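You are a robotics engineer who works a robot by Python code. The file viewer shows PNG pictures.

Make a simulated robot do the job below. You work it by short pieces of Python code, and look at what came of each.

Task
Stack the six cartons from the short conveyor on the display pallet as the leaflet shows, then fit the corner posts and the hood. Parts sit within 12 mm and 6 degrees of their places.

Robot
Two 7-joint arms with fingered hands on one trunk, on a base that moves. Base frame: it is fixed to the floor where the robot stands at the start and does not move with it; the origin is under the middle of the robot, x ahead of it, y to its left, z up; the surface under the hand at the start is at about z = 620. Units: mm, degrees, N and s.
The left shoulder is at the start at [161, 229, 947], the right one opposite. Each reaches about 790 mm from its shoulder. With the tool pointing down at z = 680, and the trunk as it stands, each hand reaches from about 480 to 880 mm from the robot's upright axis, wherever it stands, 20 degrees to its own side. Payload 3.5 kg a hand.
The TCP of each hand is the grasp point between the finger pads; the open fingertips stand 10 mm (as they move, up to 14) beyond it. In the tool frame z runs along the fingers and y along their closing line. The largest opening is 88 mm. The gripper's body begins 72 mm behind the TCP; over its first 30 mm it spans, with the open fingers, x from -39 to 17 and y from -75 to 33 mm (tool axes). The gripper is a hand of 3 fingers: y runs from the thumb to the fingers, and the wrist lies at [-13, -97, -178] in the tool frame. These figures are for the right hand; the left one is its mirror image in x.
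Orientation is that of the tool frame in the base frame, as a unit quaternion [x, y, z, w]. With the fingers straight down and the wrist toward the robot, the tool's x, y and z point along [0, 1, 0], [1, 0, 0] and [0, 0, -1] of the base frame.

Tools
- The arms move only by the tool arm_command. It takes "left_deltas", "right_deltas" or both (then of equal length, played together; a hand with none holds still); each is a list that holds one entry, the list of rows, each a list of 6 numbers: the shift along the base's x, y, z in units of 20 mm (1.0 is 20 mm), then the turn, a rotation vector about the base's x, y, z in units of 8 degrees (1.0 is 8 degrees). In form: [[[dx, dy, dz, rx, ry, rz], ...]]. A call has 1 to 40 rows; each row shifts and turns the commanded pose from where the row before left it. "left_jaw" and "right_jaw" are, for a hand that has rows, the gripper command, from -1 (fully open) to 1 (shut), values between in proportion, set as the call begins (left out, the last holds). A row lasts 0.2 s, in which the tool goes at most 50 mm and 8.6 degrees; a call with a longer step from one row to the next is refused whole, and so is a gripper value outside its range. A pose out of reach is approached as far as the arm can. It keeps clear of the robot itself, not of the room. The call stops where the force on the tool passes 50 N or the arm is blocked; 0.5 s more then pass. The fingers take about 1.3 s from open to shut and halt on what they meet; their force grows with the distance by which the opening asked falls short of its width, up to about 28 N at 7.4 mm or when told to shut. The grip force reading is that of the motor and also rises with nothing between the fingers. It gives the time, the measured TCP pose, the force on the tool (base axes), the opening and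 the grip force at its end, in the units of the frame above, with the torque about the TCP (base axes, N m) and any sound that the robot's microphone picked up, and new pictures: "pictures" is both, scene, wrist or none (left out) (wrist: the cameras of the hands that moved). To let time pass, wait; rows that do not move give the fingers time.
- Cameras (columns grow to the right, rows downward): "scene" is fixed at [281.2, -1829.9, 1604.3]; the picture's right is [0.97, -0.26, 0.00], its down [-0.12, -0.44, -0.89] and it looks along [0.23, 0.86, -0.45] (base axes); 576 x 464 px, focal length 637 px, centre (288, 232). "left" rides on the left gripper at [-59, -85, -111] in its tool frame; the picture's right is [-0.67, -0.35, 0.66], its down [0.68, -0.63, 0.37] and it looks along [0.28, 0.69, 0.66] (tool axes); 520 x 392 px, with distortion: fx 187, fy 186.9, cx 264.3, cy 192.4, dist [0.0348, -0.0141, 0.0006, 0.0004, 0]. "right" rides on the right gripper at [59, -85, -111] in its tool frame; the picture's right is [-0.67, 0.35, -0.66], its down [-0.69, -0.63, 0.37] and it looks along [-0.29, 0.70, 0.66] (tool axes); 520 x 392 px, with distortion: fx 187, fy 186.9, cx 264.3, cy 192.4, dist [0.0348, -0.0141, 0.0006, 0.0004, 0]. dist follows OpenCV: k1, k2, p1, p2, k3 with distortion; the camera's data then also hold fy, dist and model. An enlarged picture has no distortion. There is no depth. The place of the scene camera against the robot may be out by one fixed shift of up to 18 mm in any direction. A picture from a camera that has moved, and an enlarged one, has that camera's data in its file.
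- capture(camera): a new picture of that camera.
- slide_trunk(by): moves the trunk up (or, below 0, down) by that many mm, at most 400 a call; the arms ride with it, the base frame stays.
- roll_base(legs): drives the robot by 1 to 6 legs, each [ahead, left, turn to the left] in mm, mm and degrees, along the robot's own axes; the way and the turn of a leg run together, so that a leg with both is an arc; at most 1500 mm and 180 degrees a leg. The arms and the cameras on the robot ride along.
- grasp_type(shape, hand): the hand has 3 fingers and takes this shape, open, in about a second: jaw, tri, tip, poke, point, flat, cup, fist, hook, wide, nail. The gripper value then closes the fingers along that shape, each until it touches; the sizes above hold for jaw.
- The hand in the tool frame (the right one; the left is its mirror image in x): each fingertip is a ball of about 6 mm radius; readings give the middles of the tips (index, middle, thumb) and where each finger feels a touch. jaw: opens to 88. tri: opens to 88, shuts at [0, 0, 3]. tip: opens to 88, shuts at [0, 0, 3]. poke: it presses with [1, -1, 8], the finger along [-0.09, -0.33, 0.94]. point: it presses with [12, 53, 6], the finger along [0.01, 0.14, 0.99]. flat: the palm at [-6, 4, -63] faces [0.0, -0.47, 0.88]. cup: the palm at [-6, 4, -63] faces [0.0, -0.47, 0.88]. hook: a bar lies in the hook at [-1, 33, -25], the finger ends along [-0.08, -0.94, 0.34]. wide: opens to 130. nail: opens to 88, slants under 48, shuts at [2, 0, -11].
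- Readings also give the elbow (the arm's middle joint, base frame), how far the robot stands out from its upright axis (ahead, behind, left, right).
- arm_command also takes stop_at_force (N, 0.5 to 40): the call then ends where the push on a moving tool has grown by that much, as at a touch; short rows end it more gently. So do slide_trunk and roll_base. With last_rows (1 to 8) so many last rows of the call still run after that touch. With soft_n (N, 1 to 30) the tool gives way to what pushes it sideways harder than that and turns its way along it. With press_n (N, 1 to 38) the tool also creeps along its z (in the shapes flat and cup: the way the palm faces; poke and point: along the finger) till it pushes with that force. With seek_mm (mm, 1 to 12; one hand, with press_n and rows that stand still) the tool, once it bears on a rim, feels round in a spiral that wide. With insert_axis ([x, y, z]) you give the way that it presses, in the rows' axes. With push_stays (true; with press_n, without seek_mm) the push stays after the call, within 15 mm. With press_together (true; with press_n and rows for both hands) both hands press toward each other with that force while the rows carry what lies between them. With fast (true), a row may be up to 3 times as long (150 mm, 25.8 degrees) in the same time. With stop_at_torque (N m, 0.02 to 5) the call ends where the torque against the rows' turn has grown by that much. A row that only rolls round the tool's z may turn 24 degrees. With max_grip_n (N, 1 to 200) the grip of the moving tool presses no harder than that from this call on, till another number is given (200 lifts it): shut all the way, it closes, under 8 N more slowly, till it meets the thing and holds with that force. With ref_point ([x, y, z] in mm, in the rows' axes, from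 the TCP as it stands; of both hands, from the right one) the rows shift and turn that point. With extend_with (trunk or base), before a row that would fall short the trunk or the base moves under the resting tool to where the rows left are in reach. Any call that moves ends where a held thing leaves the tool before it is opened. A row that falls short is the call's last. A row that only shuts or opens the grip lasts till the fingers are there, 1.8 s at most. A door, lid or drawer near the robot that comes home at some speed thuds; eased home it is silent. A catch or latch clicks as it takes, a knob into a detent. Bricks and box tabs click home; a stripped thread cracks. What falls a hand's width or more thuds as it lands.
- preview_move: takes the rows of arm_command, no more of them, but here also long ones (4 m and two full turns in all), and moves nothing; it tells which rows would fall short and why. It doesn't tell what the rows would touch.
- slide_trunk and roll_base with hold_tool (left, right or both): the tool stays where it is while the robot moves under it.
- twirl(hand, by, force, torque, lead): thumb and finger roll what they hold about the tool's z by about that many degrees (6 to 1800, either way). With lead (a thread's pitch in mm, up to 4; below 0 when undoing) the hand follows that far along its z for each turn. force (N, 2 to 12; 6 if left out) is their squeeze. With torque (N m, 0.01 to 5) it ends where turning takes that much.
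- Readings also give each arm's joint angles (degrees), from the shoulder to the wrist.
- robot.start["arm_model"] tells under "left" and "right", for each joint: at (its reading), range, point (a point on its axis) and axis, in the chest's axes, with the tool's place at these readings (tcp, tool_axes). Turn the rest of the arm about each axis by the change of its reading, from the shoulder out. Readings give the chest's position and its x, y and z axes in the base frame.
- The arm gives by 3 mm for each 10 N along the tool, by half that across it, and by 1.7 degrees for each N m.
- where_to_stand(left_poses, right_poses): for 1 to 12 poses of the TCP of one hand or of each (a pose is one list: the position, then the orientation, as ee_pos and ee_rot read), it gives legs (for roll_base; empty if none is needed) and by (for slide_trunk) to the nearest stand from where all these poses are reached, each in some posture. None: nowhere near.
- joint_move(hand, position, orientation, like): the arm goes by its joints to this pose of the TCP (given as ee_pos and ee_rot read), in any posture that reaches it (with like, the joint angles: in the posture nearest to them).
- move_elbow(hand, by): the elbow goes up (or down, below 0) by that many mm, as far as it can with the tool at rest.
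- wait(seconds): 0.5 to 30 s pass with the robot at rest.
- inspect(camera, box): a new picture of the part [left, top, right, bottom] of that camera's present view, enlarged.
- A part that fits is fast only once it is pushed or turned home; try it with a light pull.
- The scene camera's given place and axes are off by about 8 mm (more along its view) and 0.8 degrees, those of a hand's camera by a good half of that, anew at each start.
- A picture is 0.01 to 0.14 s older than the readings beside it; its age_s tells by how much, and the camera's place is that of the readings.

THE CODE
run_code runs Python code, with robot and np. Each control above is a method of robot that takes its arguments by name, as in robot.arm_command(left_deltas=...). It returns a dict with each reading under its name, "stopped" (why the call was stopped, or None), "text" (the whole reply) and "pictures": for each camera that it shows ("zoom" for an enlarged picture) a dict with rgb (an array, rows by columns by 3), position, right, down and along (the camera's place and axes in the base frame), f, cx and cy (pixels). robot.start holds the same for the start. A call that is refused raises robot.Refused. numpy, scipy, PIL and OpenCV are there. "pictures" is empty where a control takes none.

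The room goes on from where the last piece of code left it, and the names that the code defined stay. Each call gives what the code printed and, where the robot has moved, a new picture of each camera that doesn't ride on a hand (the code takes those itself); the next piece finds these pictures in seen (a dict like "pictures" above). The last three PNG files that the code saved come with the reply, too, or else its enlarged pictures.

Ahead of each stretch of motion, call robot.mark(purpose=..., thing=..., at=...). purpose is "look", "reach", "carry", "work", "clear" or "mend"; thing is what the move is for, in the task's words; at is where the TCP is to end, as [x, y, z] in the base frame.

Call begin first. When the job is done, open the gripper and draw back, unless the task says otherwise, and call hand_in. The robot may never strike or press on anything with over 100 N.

Request:
begin()

```text
The code runs in /workdir/runs/start0.
time_s: 0.0
left_ee_pos: [559.1, 41.9, 1121.5]
left_ee_rot: [0.707, 0.707, 0.0, -0.001]
left_ft_force: [0.0, 0.4, 0.5]
left_ft_torque: [0.02, -0.02, 0.0]
left_opening: 87.6
left_grip_force: 0.0
left_shape: jaw
left_fingertips: [[-4.9, 48.9, 2.1], [9.1, 50.0, 3.4], [-0.2, -50.3, 1.3]]
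left_joint angles: [154.3, 49.4, -69.7, 78.0, 139.8, -132.0, 110.6]
left_elbow: [378.2, 285.5, 1147.5]
right_ee_pos: [380.8, -339.4, 1020.3]
right_ee_rot: [0.707, 0.707, 0.0, -0.001]
right_ft_force: [0.2, 0.8, 0.3]
right_ft_torque: [0.02, 0.0, 0.01]
right_opening: 87.4
right_grip_force: 0.1
right_shape: jaw
right_fingertips: [[5.9, 49.4, 1.9], [-9.3, 50.3, 2.0], [-0.3, -49.7, 1.2]]
right_joint angles: [-3.8, 101.9, 92.5, 122.3, 161.4, -137.8, 99.4]
right_elbow: [175.9, -528.5, 1001.3]
trunk travel left (down, up): [-40.0, 415.0]
robot x, y, heading: [-1.1, -4.8, 0.1]
stands out: [623.0, 248.0, 357.0, 596.0]
chest position: [105.1, -0.4, 933.9]
chest axes: [[0.8989, 0.0005, -0.4382], [0.0, 1.0, 0.0012], [0.4382, -0.0011, 0.8989]]
at 0 s; pictures: scene
```

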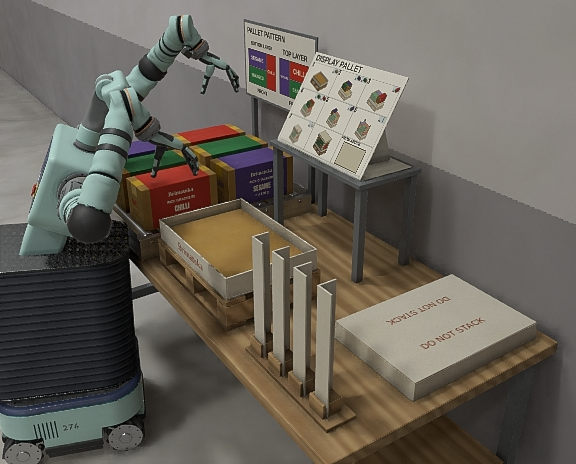

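```python
from PIL import Image
import os
print(robot.start.keys())
print(robot.start['arm_model'])
def save(p,name,scale=1):
    im=Image.fromarray(p['rgb'])
    if scale!=1: im=im.resize((int(im.width*scale),int(im.height*scale)),Image.LANCZOS)
    im.save(name)
r=robot.inspect(camera='scene',box=[275,45,415,185]); save(r['pictures']['zoom'],'leaf.png'); print({k:v for k,v in r['pictures']['zoom'].items() if k!='rgb'}, r['pictures']['zoom']['rgb'].shape)
r=robot.inspect(camera='scene',box=[235,15,335,115]); save(r['pictures']['zoom'],'pat.png')
r=robot.inspect(camera='scene',box=[105,110,305,260]); save(r['pictures']['zoom'],'cart.png')
```

```text
dict_keys(['stopped', 'text', 'time_s', 'left_ee_pos', 'left_ee_rot', 'left_ft_force', 'left_ft_torque', 'left_opening', 'left_grip_force', 'left_shape', 'left_fingertips', 'left_joint angles', 'left_elbow', 'right_ee_pos', 'right_ee_rot', 'right_ft_force', 'right_ft_torque', 'right_opening', 'right_grip_force', 'right_shape', 'right_fingertips', 'right_joint angles', 'right_elbow', 'trunk travel left (down, up)', 'robot x, y, heading', 'stands out', 'chest position', 'chest axes', 'pictures', 'arm_model'])
{'left': {'at': [154.35, 49.37, -69.69, 78.05, 139.82, -131.97, 110.6], 'range': [[-66.0, 170.0], [-23.0, 147.0], [-147.0, 147.0], [2.0, 144.0], [-164.0, 164.0], [-164.0, 164.0], [-172.0, 172.0]], 'point': [[35.5, 174.1, -0.4], [44.0, 230.4, 35.8], [76.8, 256.0, 116.0], [150.3, 288.9, 312.9], [159.2, 224.2, 383.1], [155.0, 57.8, 483.5], [204.1, 57.8, 458.7]], 'axis': [[0.0008, -0.9557, -0.2945], [-0.9034, -0.127, 0.4096], [-0.3625, -0.2842, -0.8876], [0.9267, -0.2108, -0.311], [0.0214, 0.8562, -0.5162], [-0.8119, 0.3041, -0.4983], [-0.8925, 0.0009, 0.451]], 'slides': [False, False, False, False, False, False, False], 'tcp':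 [320.5, 44.9, 366.7], 'tool_axes': [[0.0002, 1.0, -0.0015], [0.8973, 0.0005, 0.4413], [0.4413, -0.0015, -0.8973]]}, 'right': {'at': [-3.84, 101.95, 92.48, 122.27, 161.39, -137.8, 99.42], 'range': [[-66.0, 170.0], [-23.0, 147.0], [-147.0, 147.0], [2.0, 144.0], [-164.0, 164.0], [-164.0, 164.0], [-172.0, 172.0]], 'point': [[35.4, -171.9, 0.0], [34.0, -239.3, 0.1], [33.3, -327.6, 18.9], [32.3, -527.8, 91.0], [34.2, -484.6, 176.7], [38.2, -348.9, 315.8], [87.3, -348.9, 291.0]], 'axis': [[-0.0019, -0.955, 0.2966], [-0.998, 0.0204, 0.0595], [-0.0076, -0.9781, 0.2082], [-0.9998, 0.0114, 0.0173], [0.0204, 0.6981, 0.7157], [0.8317, 0.1419, 0.5367], [0.8926, -0.0011, -0.4509]], 'slides': [False, False, False, False, False, False, False], 'tcp': [203.6, -336.4, 199.0], 'tool_axes': [[0.0006, 1.0, -0.0013], [0.8973, 0.0, 0.4414], [0.4414, -0.0014, -0.8973]]}}
{'position': array([  281.2, -1829.9,  1604.3]), 'right': array([ 0.9657, -0.2596,  0.    ]), 'down': array([-0.117 , -0.4354, -0.8926]), 'along': array([ 0.2317,  0.862 , -0.4509]), 'f': 2112.6, 'cx': 99.1, 'cy': 619.8, 'age_s': 0.089} (464, 576, 3)
at 0 s; pictures: leaf.png, pat.png, cart.png
```

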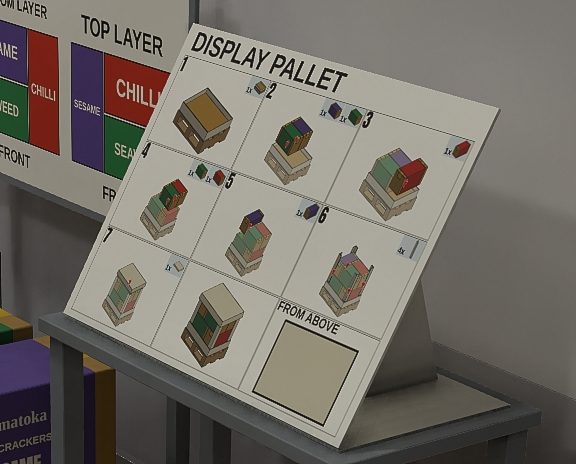

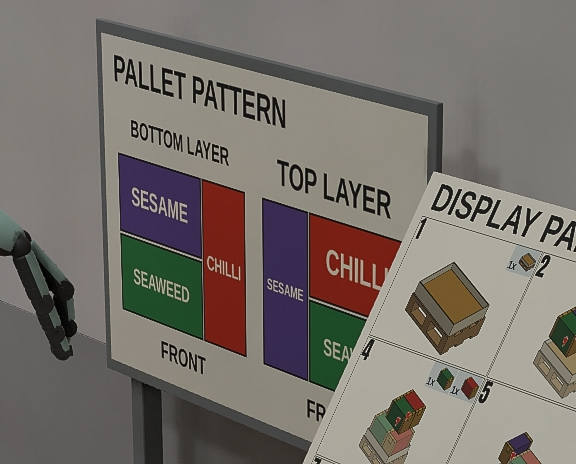

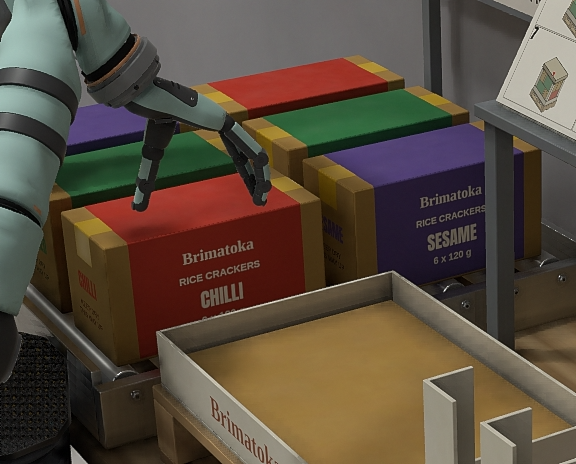

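```python
r=robot.capture(camera='left'); L0=r['pictures']['left']; save(L0,'l.png',2)
r=robot.capture(camera='right'); R0=r['pictures']['right']; save(R0,'r.png',2)
r=robot.capture(camera='scene'); S0=r['pictures']['scene']; save(S0,'s.png',2)
for p in (L0,R0,S0): print({k:v for k,v in p.items() if k!='rgb'})
```

```text
{'position': array([ 474.9,  -17.5, 1231.9]), 'right': array([-0.3482, -0.6695, -0.6562]), 'down': array([-0.6312,  0.685 , -0.364 ]), 'along': array([ 0.6931,  0.2874, -0.6611]), 'f': 187.0, 'cx': 264.3, 'cy': 192.4, 'fy': 186.9, 'dist': array([ 0.0348, -0.0141,  0.0006,  0.0004,  0.    ]), 'model': 'radial', 'age_s': 0.117}
{'position': array([ 295.3, -279.1, 1131.3]), 'right': array([ 0.3493, -0.6713,  0.6537]), 'down': array([-0.6303, -0.6846, -0.3661]), 'along': array([ 0.6934, -0.2841, -0.6623]), 'f': 187.0, 'cx': 264.3, 'cy': 192.4, 'fy': 186.9, 'dist': array([ 0.0348, -0.0141,  0.0006,  0.0004,  0.    ]), 'model': 'radial', 'age_s': 0.102}
{'position': array([  281.2, -1829.9,  1604.3]), 'right': array([ 0.9657, -0.2596,  0.    ]), 'down': array([-0.117 , -0.4354, -0.8926]), 'along': array([ 0.2317,  0.862 , -0.4509]), 'f': 637.4, 'cx': 288.0, 'cy': 232.0, 'age_s': 0.089}
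at 0 s; pictures: l.png, r.png, s.png
```

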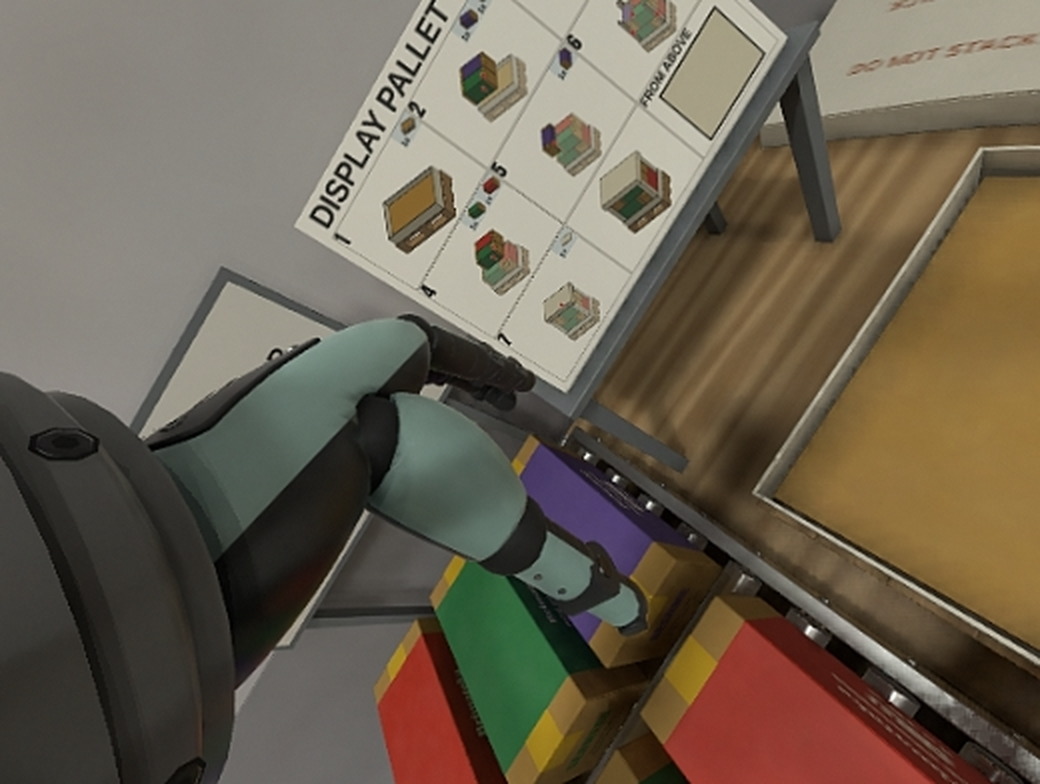

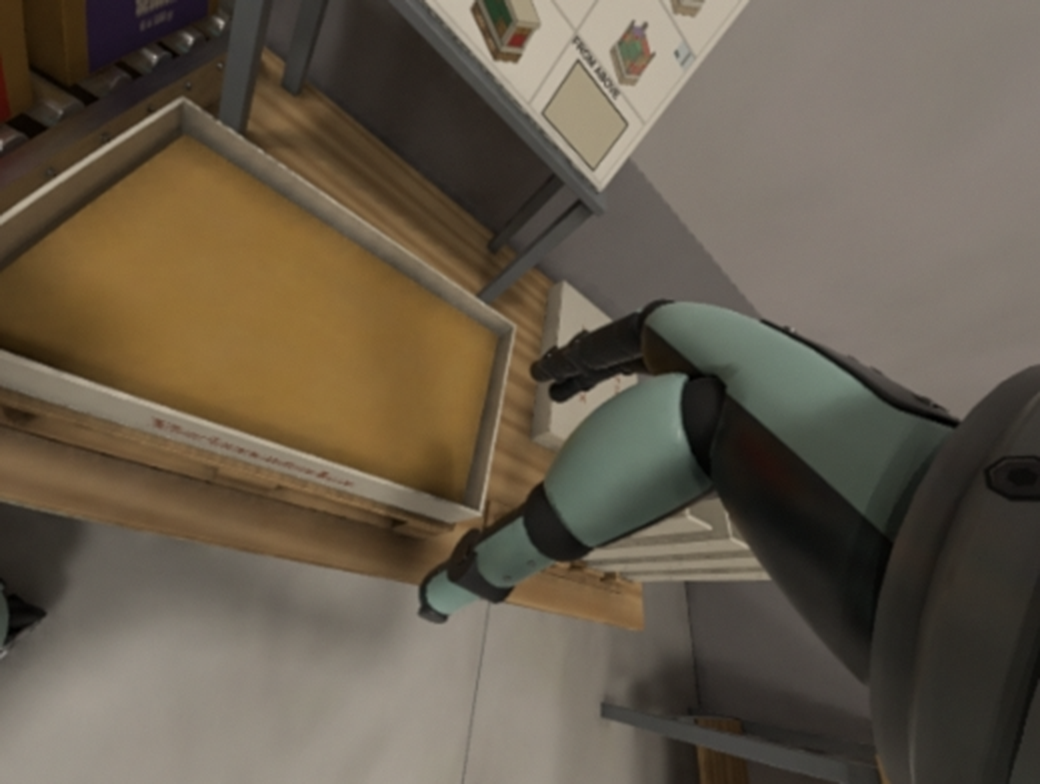

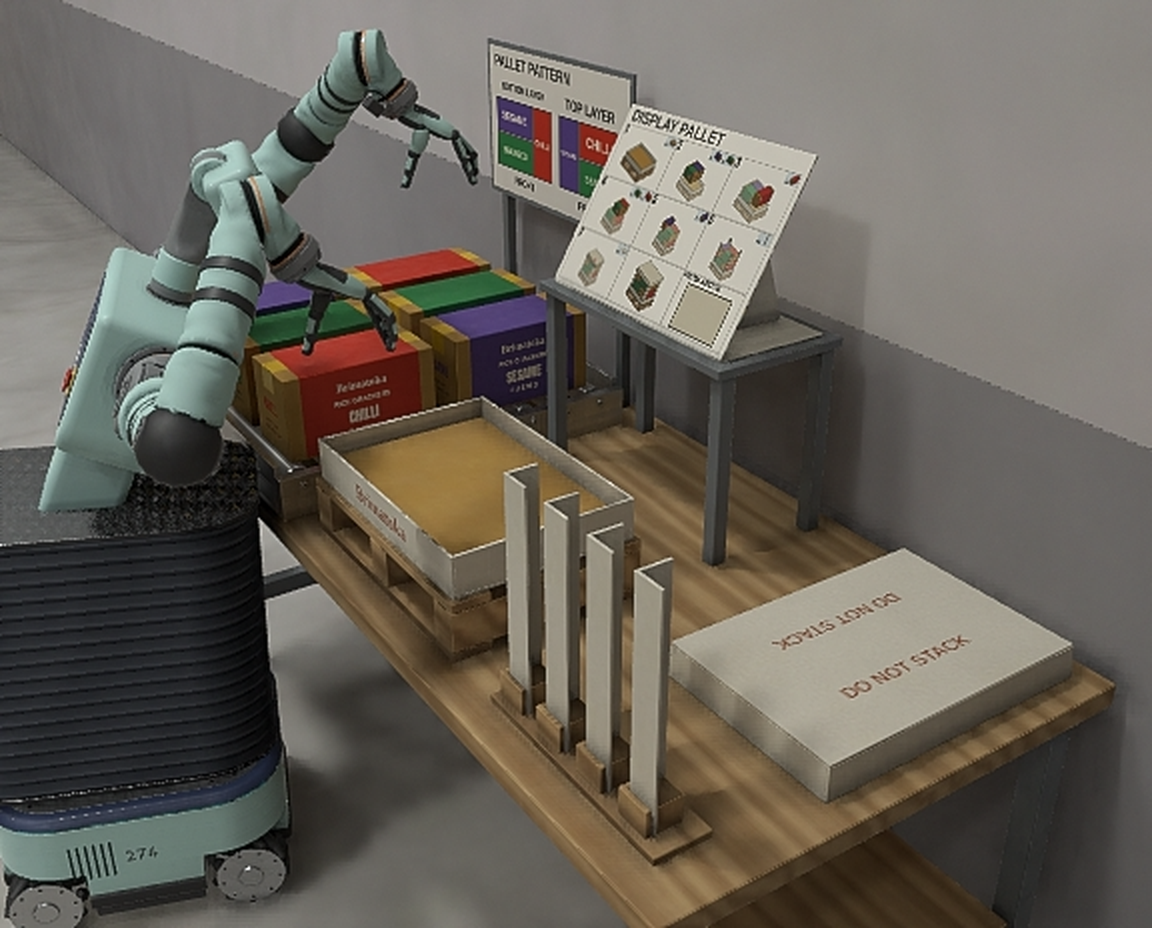

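```python
def zoom(cam,box,name=None,scale=1):
    r=robot.inspect(camera=cam,box=box); p=r['pictures']['zoom']
    if name: save(p,name,scale)
    return p
a=zoom('left',[160,0,290,100]); b=zoom('left',[180,65,310,165]); c=zoom('left',[265,0,395,100]); d=zoom('left',[240,80,370,180])
im=np.vstack([np.hstack([a['rgb'],c['rgb']]),np.hstack([b['rgb'],d['rgb']])])
Image.fromarray(im).resize((1560,1176),Image.LANCZOS).save('a.png')
a=zoom('scene',[305,50,400,125]); b=zoom('scene',[280,95,375,170])
Image.fromarray(np.hstack([a['rgb'],b['rgb']])).resize((1728,696),Image.LANCZOS).save('b.png')
```

```text
at 0 s; pictures: a.png, b.png
```

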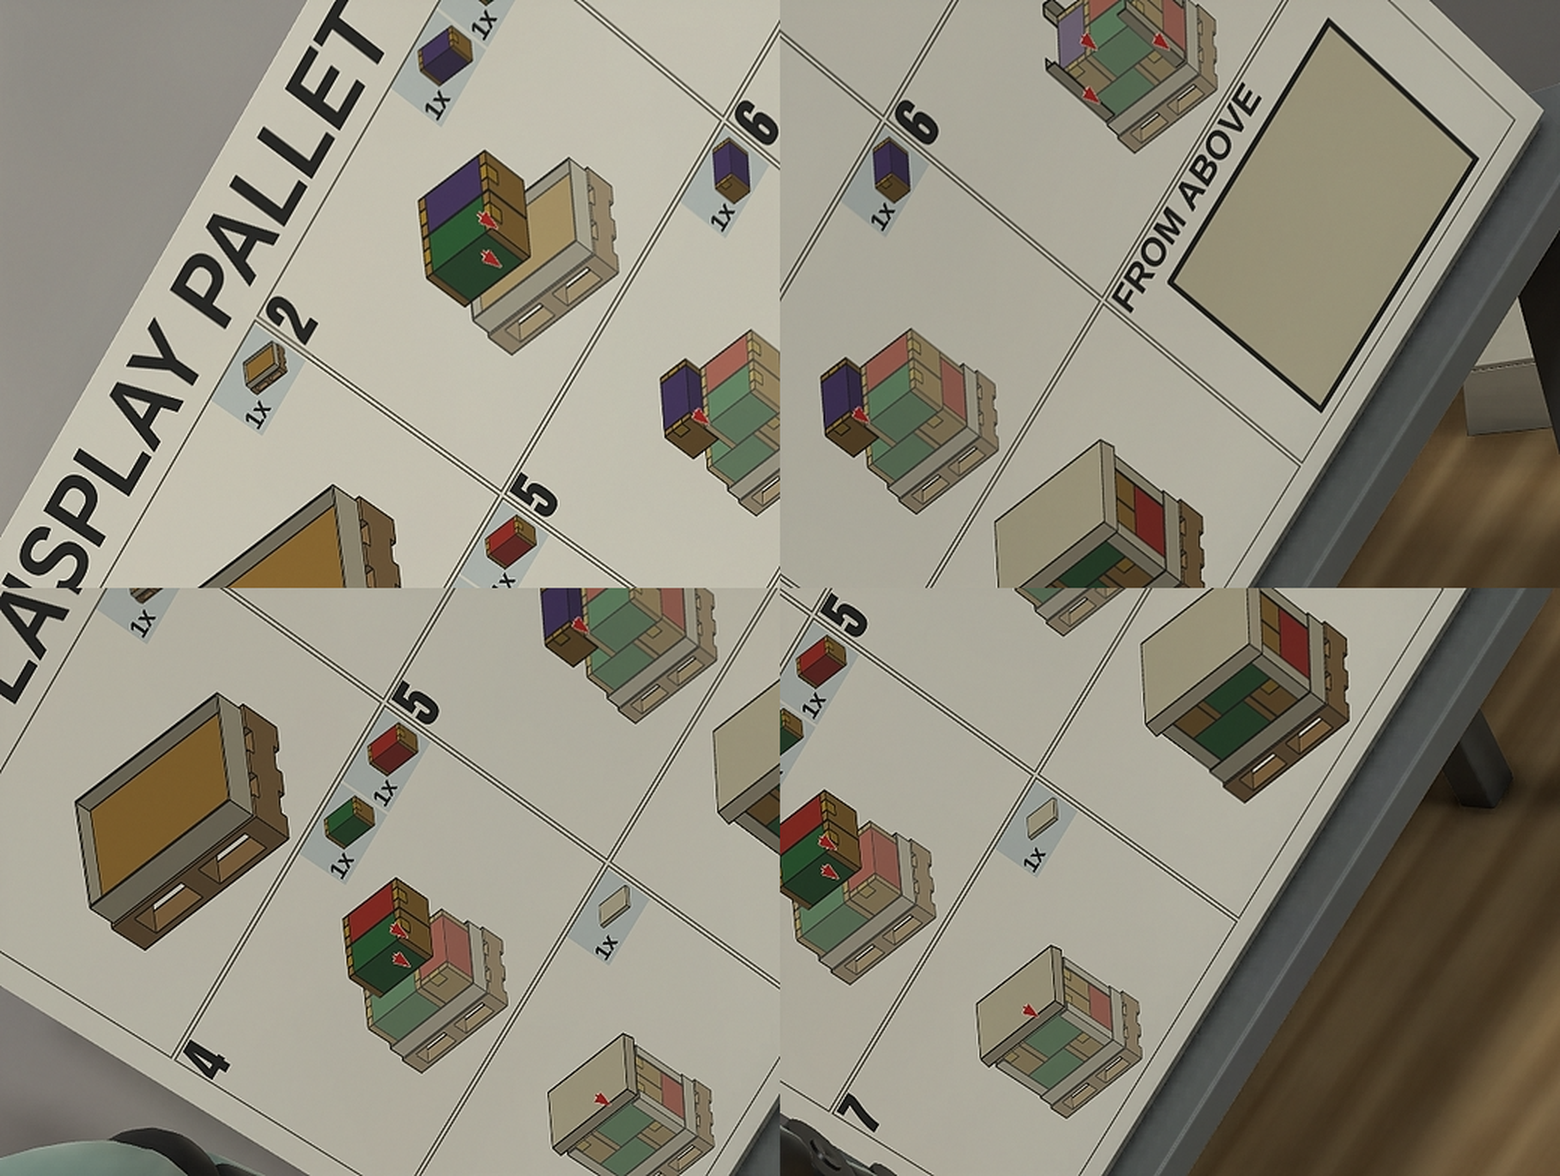

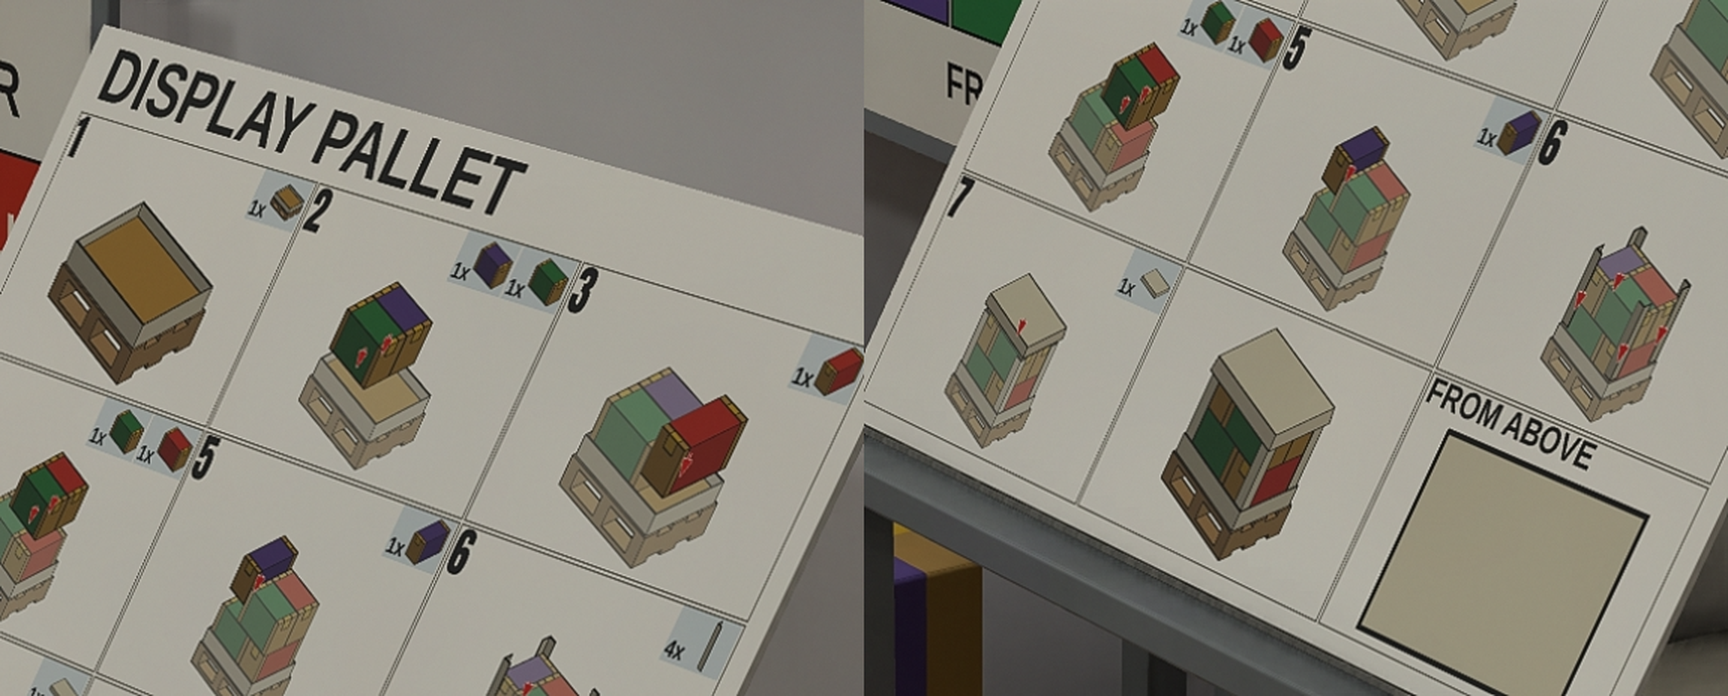

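```python
import cv2
from scipy.spatial.transform import Rotation as Rot
np.set_printoptions(precision=1,suppress=True,linewidth=160)
def ray(p,u,v):
    if 'dist' in p and p.get('dist') is not None:
        K=np.array([[p['f'],0,p['cx']],[0,p.get('fy',p['f']),p['cy']],[0,0,1]])
        x,y=cv2.undistortPoints(np.array([[[u,v]]],float),K,np.array(p['dist']))[0,0]
    else:
        x,y=(u-p['cx'])/p['f'],(v-p['cy'])/p['f']
    d=x*np.array(p['right'])+y*np.array(p['down'])+np.array(p['along'])
    return np.array(p['position'],float),d/np.linalg.norm(d)
def onz(p,u,v,z):
    o,d=ray(p,u,v); return o+d*(z-o[2])/d[2]
def onax(p,u,v,ax,val):
    o,d=ray(p,u,v); return o+d*(val-o[ax])/d[ax]
def proj(p,X):
    X=np.atleast_2d(np.array(X,float))-np.array(p['position'])
    c=np.stack([X@p['right'],X@p['down'],X@p['along']],1)
    x=c[:,0]/c[:,2]; y=c[:,1]/c[:,2]
    if 'dist' in p and p.get('dist') is not None:
        k1,k2,p1,p2,k3=p['dist']; r2=x*x+y*y; f=1+k1*r2+k2*r2**2+k3*r2**3
        x,y=x*f+2*p1*x*y+p2*(r2+2*x*x), y*f+p1*(r2+2*y*y)+2*p2*x*y
    return np.stack([p['cx']+p['f']*x,p['cy']+p.get('fy',p['f'])*y],1)
def tri(obs):
    A=np.zeros((3,3)); b=np.zeros(3); rs=[]
    for p,u,v in obs:
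        o,d=ray(p,u,v); M=np.eye(3)-np.outer(d,d); A+=M; b+=M@o; rs.append((o,d))
    X=np.linalg.solve(A,b)
    return X,[round(float(np.linalg.norm(np.cross(X-o,d))),1) for o,d in rs]
from PIL import ImageDraw
def grid(p,name,scale=2,step=50):
    im=Image.fromarray(p['rgb']); im=im.resize((im.width*scale,im.height*scale),Image.LANCZOS)
    d=ImageDraw.Draw(im)
    for x in range(0,p['rgb'].shape[1],step):
        d.line([( (x+.5)*scale,0),((x+.5)*scale,8)],fill=(0,255,255)); d.text((x*scale+2,8),str(x),fill=(0,255,255))
    for y in range(0,p['rgb'].shape[0],step):
        d.line([(0,(y+.5)*scale),(8,(y+.5)*scale)],fill=(0,255,255)); d.text((10,y*scale),str(y),fill=(0,255,255))
    im.save(name)
Zp=zoom('scene',[150,185,330,330]); save(Zp,'a.png',2)
Zc=zoom('scene',[110,115,310,275]); save(Zc,'b.png',2)
Zq=zoom('scene',[200,225,460,435]); save(Zq,'c.png',2)
```

```text
at 0 s; pictures: a.png, b.png, c.png
```

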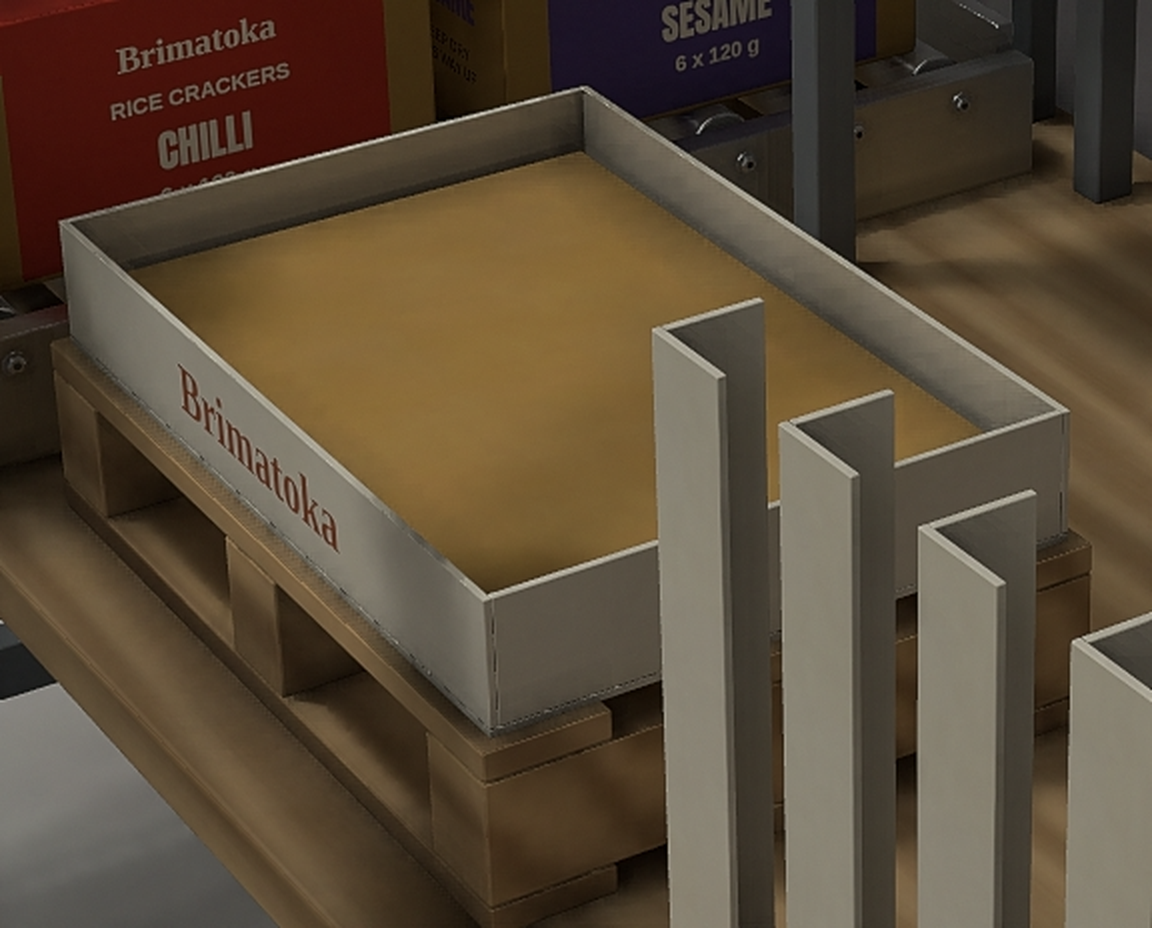

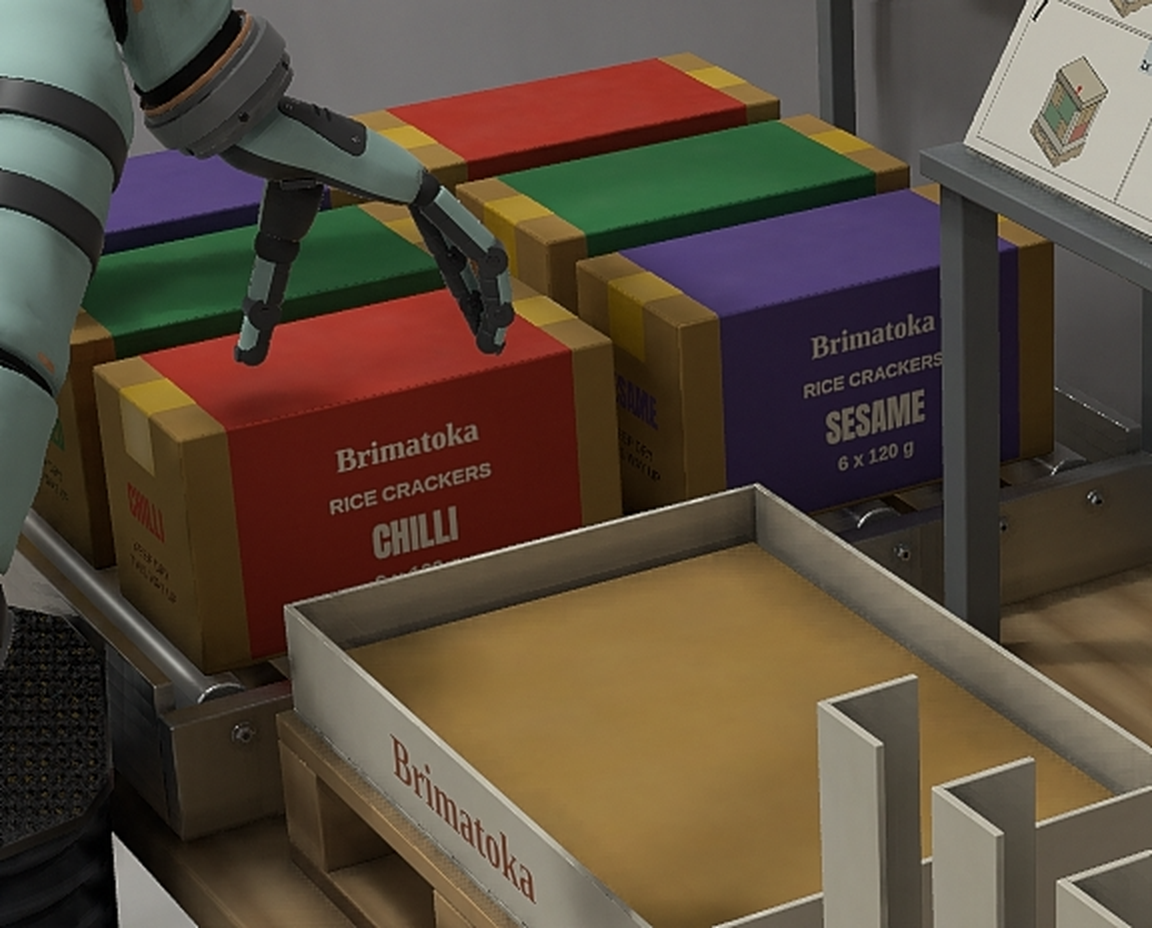

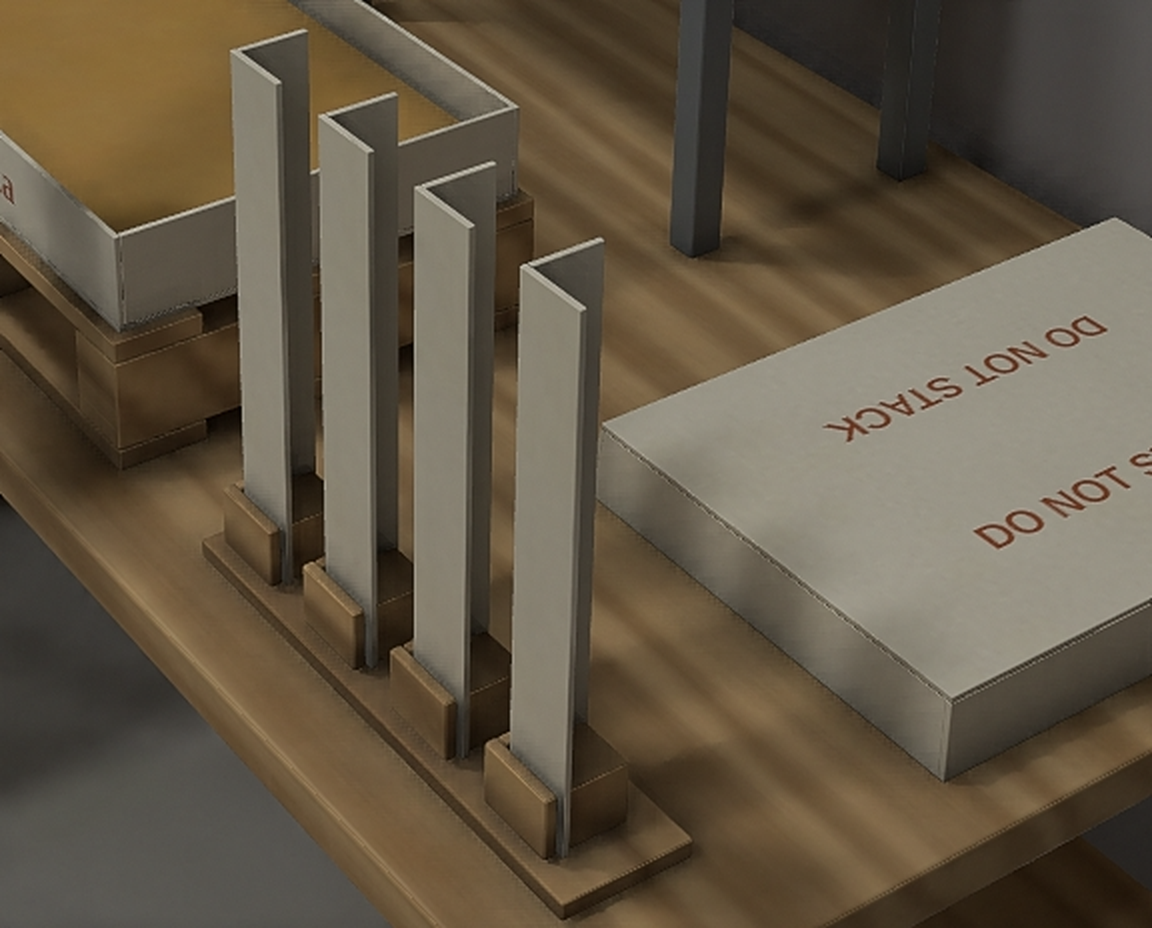

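```python
def h(p,u,v,s=2): return (p,u/s,v/s)
print('FL',tri([h(Zp,585,88),h(R0,183,98),h(L0,755,493)]), tri([h(R0,183,98),h(L0,755,493)]))
print('FR',tri([h(Zp,1069,410),h(R0,516,325),h(L0,980,147)]),tri([h(R0,516,325),h(L0,980,147)]))
print('NR',tri([h(Zp,488,598),h(R0,481,515)]))
for z in (740,750,760):
    print(z,[onz(*h(Zp,*q),z) for q in [(62,222),(585,88),(1069,410),(488,598)]])
# cartons
print('purple far: near corner -y',tri([h(Zc,720,317),h(L0,655,545)]))
print('purple far: near corner +y',tri([h(Zc,578,262),h(L0,606,666)]))
print('red near: far corner -y',tri([h(Zc,611,341),h(L0,715,594)]))
print('green far: far corner +y',tri([h(Zc,808,115),h(L0,430,600)]))
print('red far: far corner +y',tri([h(Zc,688,53),h(L0,375,690)]))
print('red far: far corner -y',tri([h(Zc,779,100),h(L0,415,622)]))
```

```text
FL (array([607.4,  19.2, 775.8]), [15.8, 7.2, 12.4]) (array([591.7,  14. , 790. ]), [0.4, 0.4])
FR (array([ 743.8, -370.7,  773.8]), [12.4, 4.6, 12.4]) (array([ 723.5, -361.8,  787.7]), [1.0, 1.0])
NR (array([ 481.4, -458.9,  773.5]), [8.5, 8.5])
740 [array([360.,   9., 740.]), array([638.6, 101.8, 740. ]), array([ 777.3, -303.5,  740. ]), array([ 498.3, -396.9,  740. ])]
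750 [array([359.1, -12.3, 750. ]), array([634.5,  79.4, 750. ]), array([ 771.6, -321.1,  750. ]), array([ 495.8, -413.4,  750. ])]
760 [array([358.2, -33.5, 760. ]), array([630.4,  57.1, 760. ]), array([ 765.9, -338.8,  760. ]), array([ 493.3, -430. ,  760. ])]
purple far: near corner -y (array([608.8, 118.1, 836.5]), [15.4, 15.4])
purple far: near corner +y (array([545.1, 223.1, 841.7]), [13.2, 13.2])
red near: far corner -y (array([544.7,  92.8, 841. ]), [12.0, 12.0])
green far: far corner +y (array([741.3, 490.2, 824.1]), [15.2, 15.2])
red far: far corner +y (array([685.3, 639.9, 828.6]), [16.2, 16.2])
red far: far corner -y (array([730.6, 534.9, 822.1]), [14.9, 14.9])
at 0 s; pictures: none, as the robot has not moved
```

```python
st=robot.start
def tips(st,hand):
    R=Rot.from_quat(st[hand+'_ee_rot']); return np.array(st[hand+'_ee_pos'])+R.apply(np.array(st[hand+'_fingertips']))
Za=zoom('scene',[170,30,266,107]); Zb=zoom('scene',[125,115,221,192])
def mark(p,X,name,scale=2,col=(255,0,255),lines=None):
    im=Image.fromarray(p['rgb']); im=im.resize((im.width*scale,im.height*scale),Image.LANCZOS); d=ImageDraw.Draw(im)
    if X is not None and len(X):
        for u,v in proj(p,X)*scale: d.ellipse([u-3,v-3,u+3,v+3],outline=col)
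    if name: im.save(name)
    return im
mark(Za,tips(st,'left'),'a.png'); mark(Zb,tips(st,'right'),'b.png')
print(proj(Za,tips(st,'left'))*2,proj(Zb,tips(st,'right'))*2, Za['f'])
```

```text
[[736.7 745.7]
 [731.  736.7]
 [335.9 763.8]] [[778.4 703.3]
 [792.2 729.8]
 [295.4 756.9]] 3824.5
at 0 s; pictures: a.png, b.png
```

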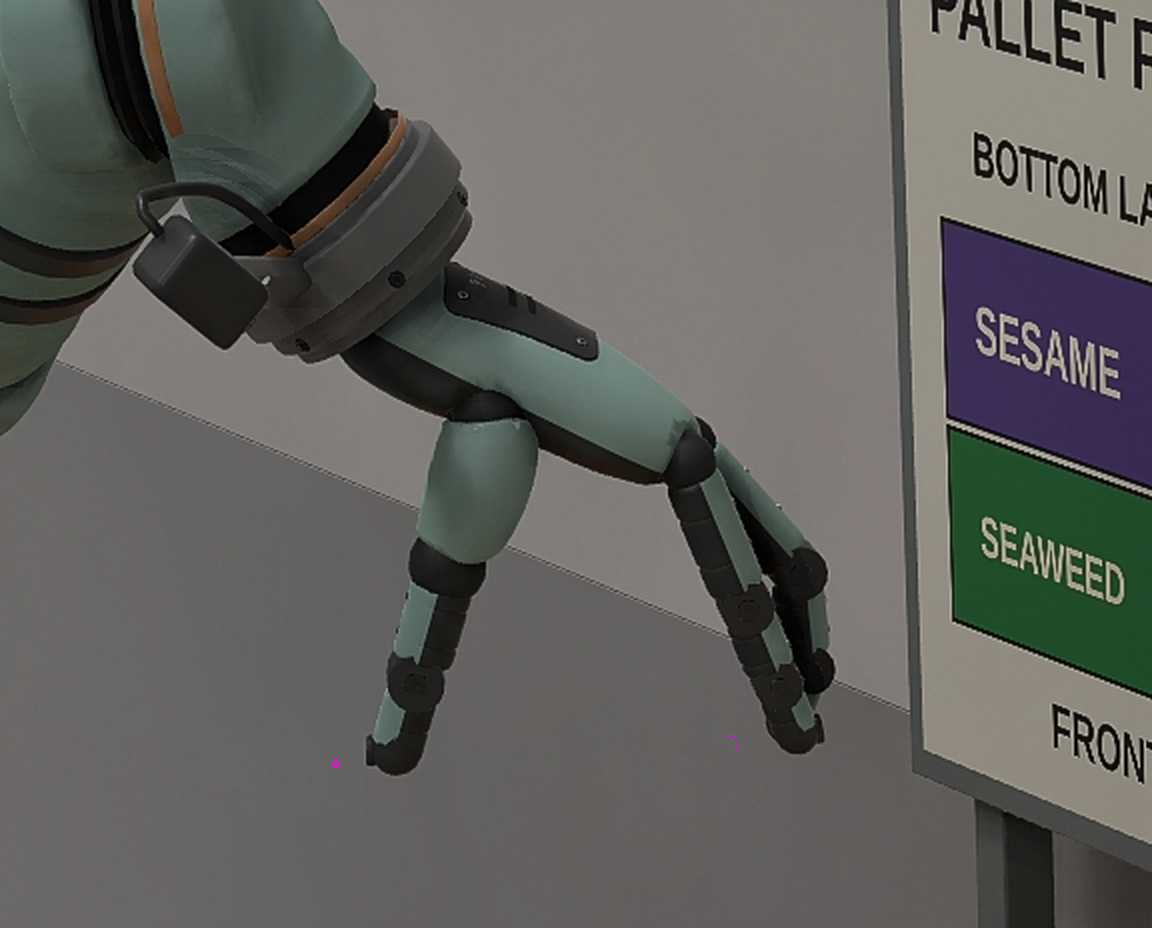

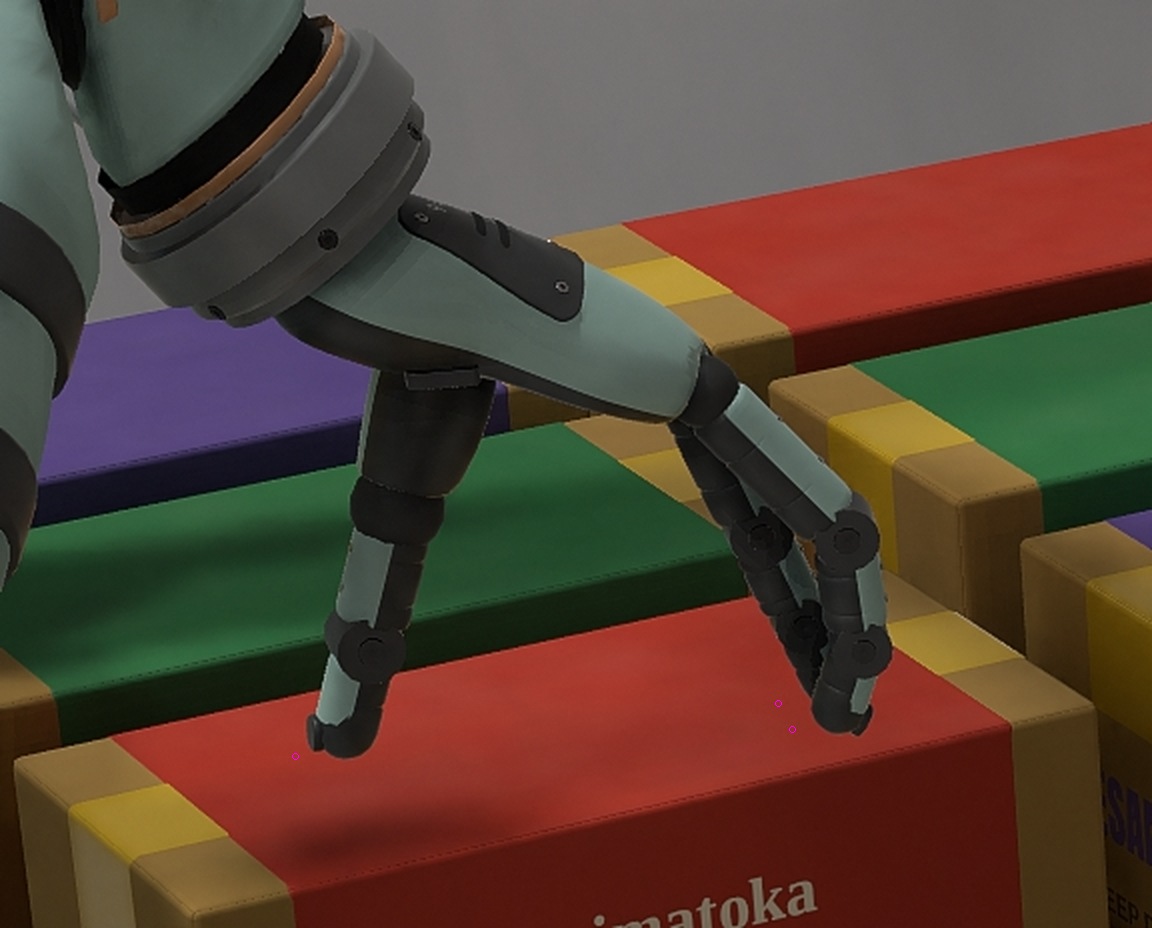

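```python
ZL1=zoom('left',[170,200,430,392]); save(ZL1,'a.png',2)
ZL2=zoom('left',[330,30,520,270]); save(ZL2,'b.png',2)
ZR1=zoom('right',[0,0,300,280]); save(ZR1,'c.png',2)
for p in (ZL1,ZL2,ZR1): print(p['rgb'].shape,{k:v for k,v in p.items() if k!='rgb'})
```

```text
(392, 520, 3) {'position': array([ 474.9,  -17.5, 1231.9]), 'right': array([-0.3, -0.7, -0.7]), 'down': array([-0.6,  0.7, -0.4]), 'along': array([ 0.7,  0.3, -0.7]), 'f': 379.5, 'cx': 189.8, 'cy': -10.7, 'age_s': 0.117}
(392, 520, 3) {'position': array([ 474.9,  -17.5, 1231.9]), 'right': array([-0.3, -0.7, -0.7]), 'down': array([-0.6,  0.7, -0.4]), 'along': array([ 0.7,  0.3, -0.7]), 'f': 304.0, 'cx': 65.9, 'cy': 266.6, 'age_s': 0.117}
(392, 520, 3) {'position': array([ 295.3, -279.1, 1131.3]), 'right': array([ 0.3, -0.7,  0.7]), 'down': array([-0.6, -0.7, -0.4]), 'along': array([ 0.7, -0.3, -0.7]), 'f': 253.6, 'cx': 378.5, 'cy': 273.7, 'age_s': 0.102}
at 0 s; pictures: a.png, b.png, c.png
```

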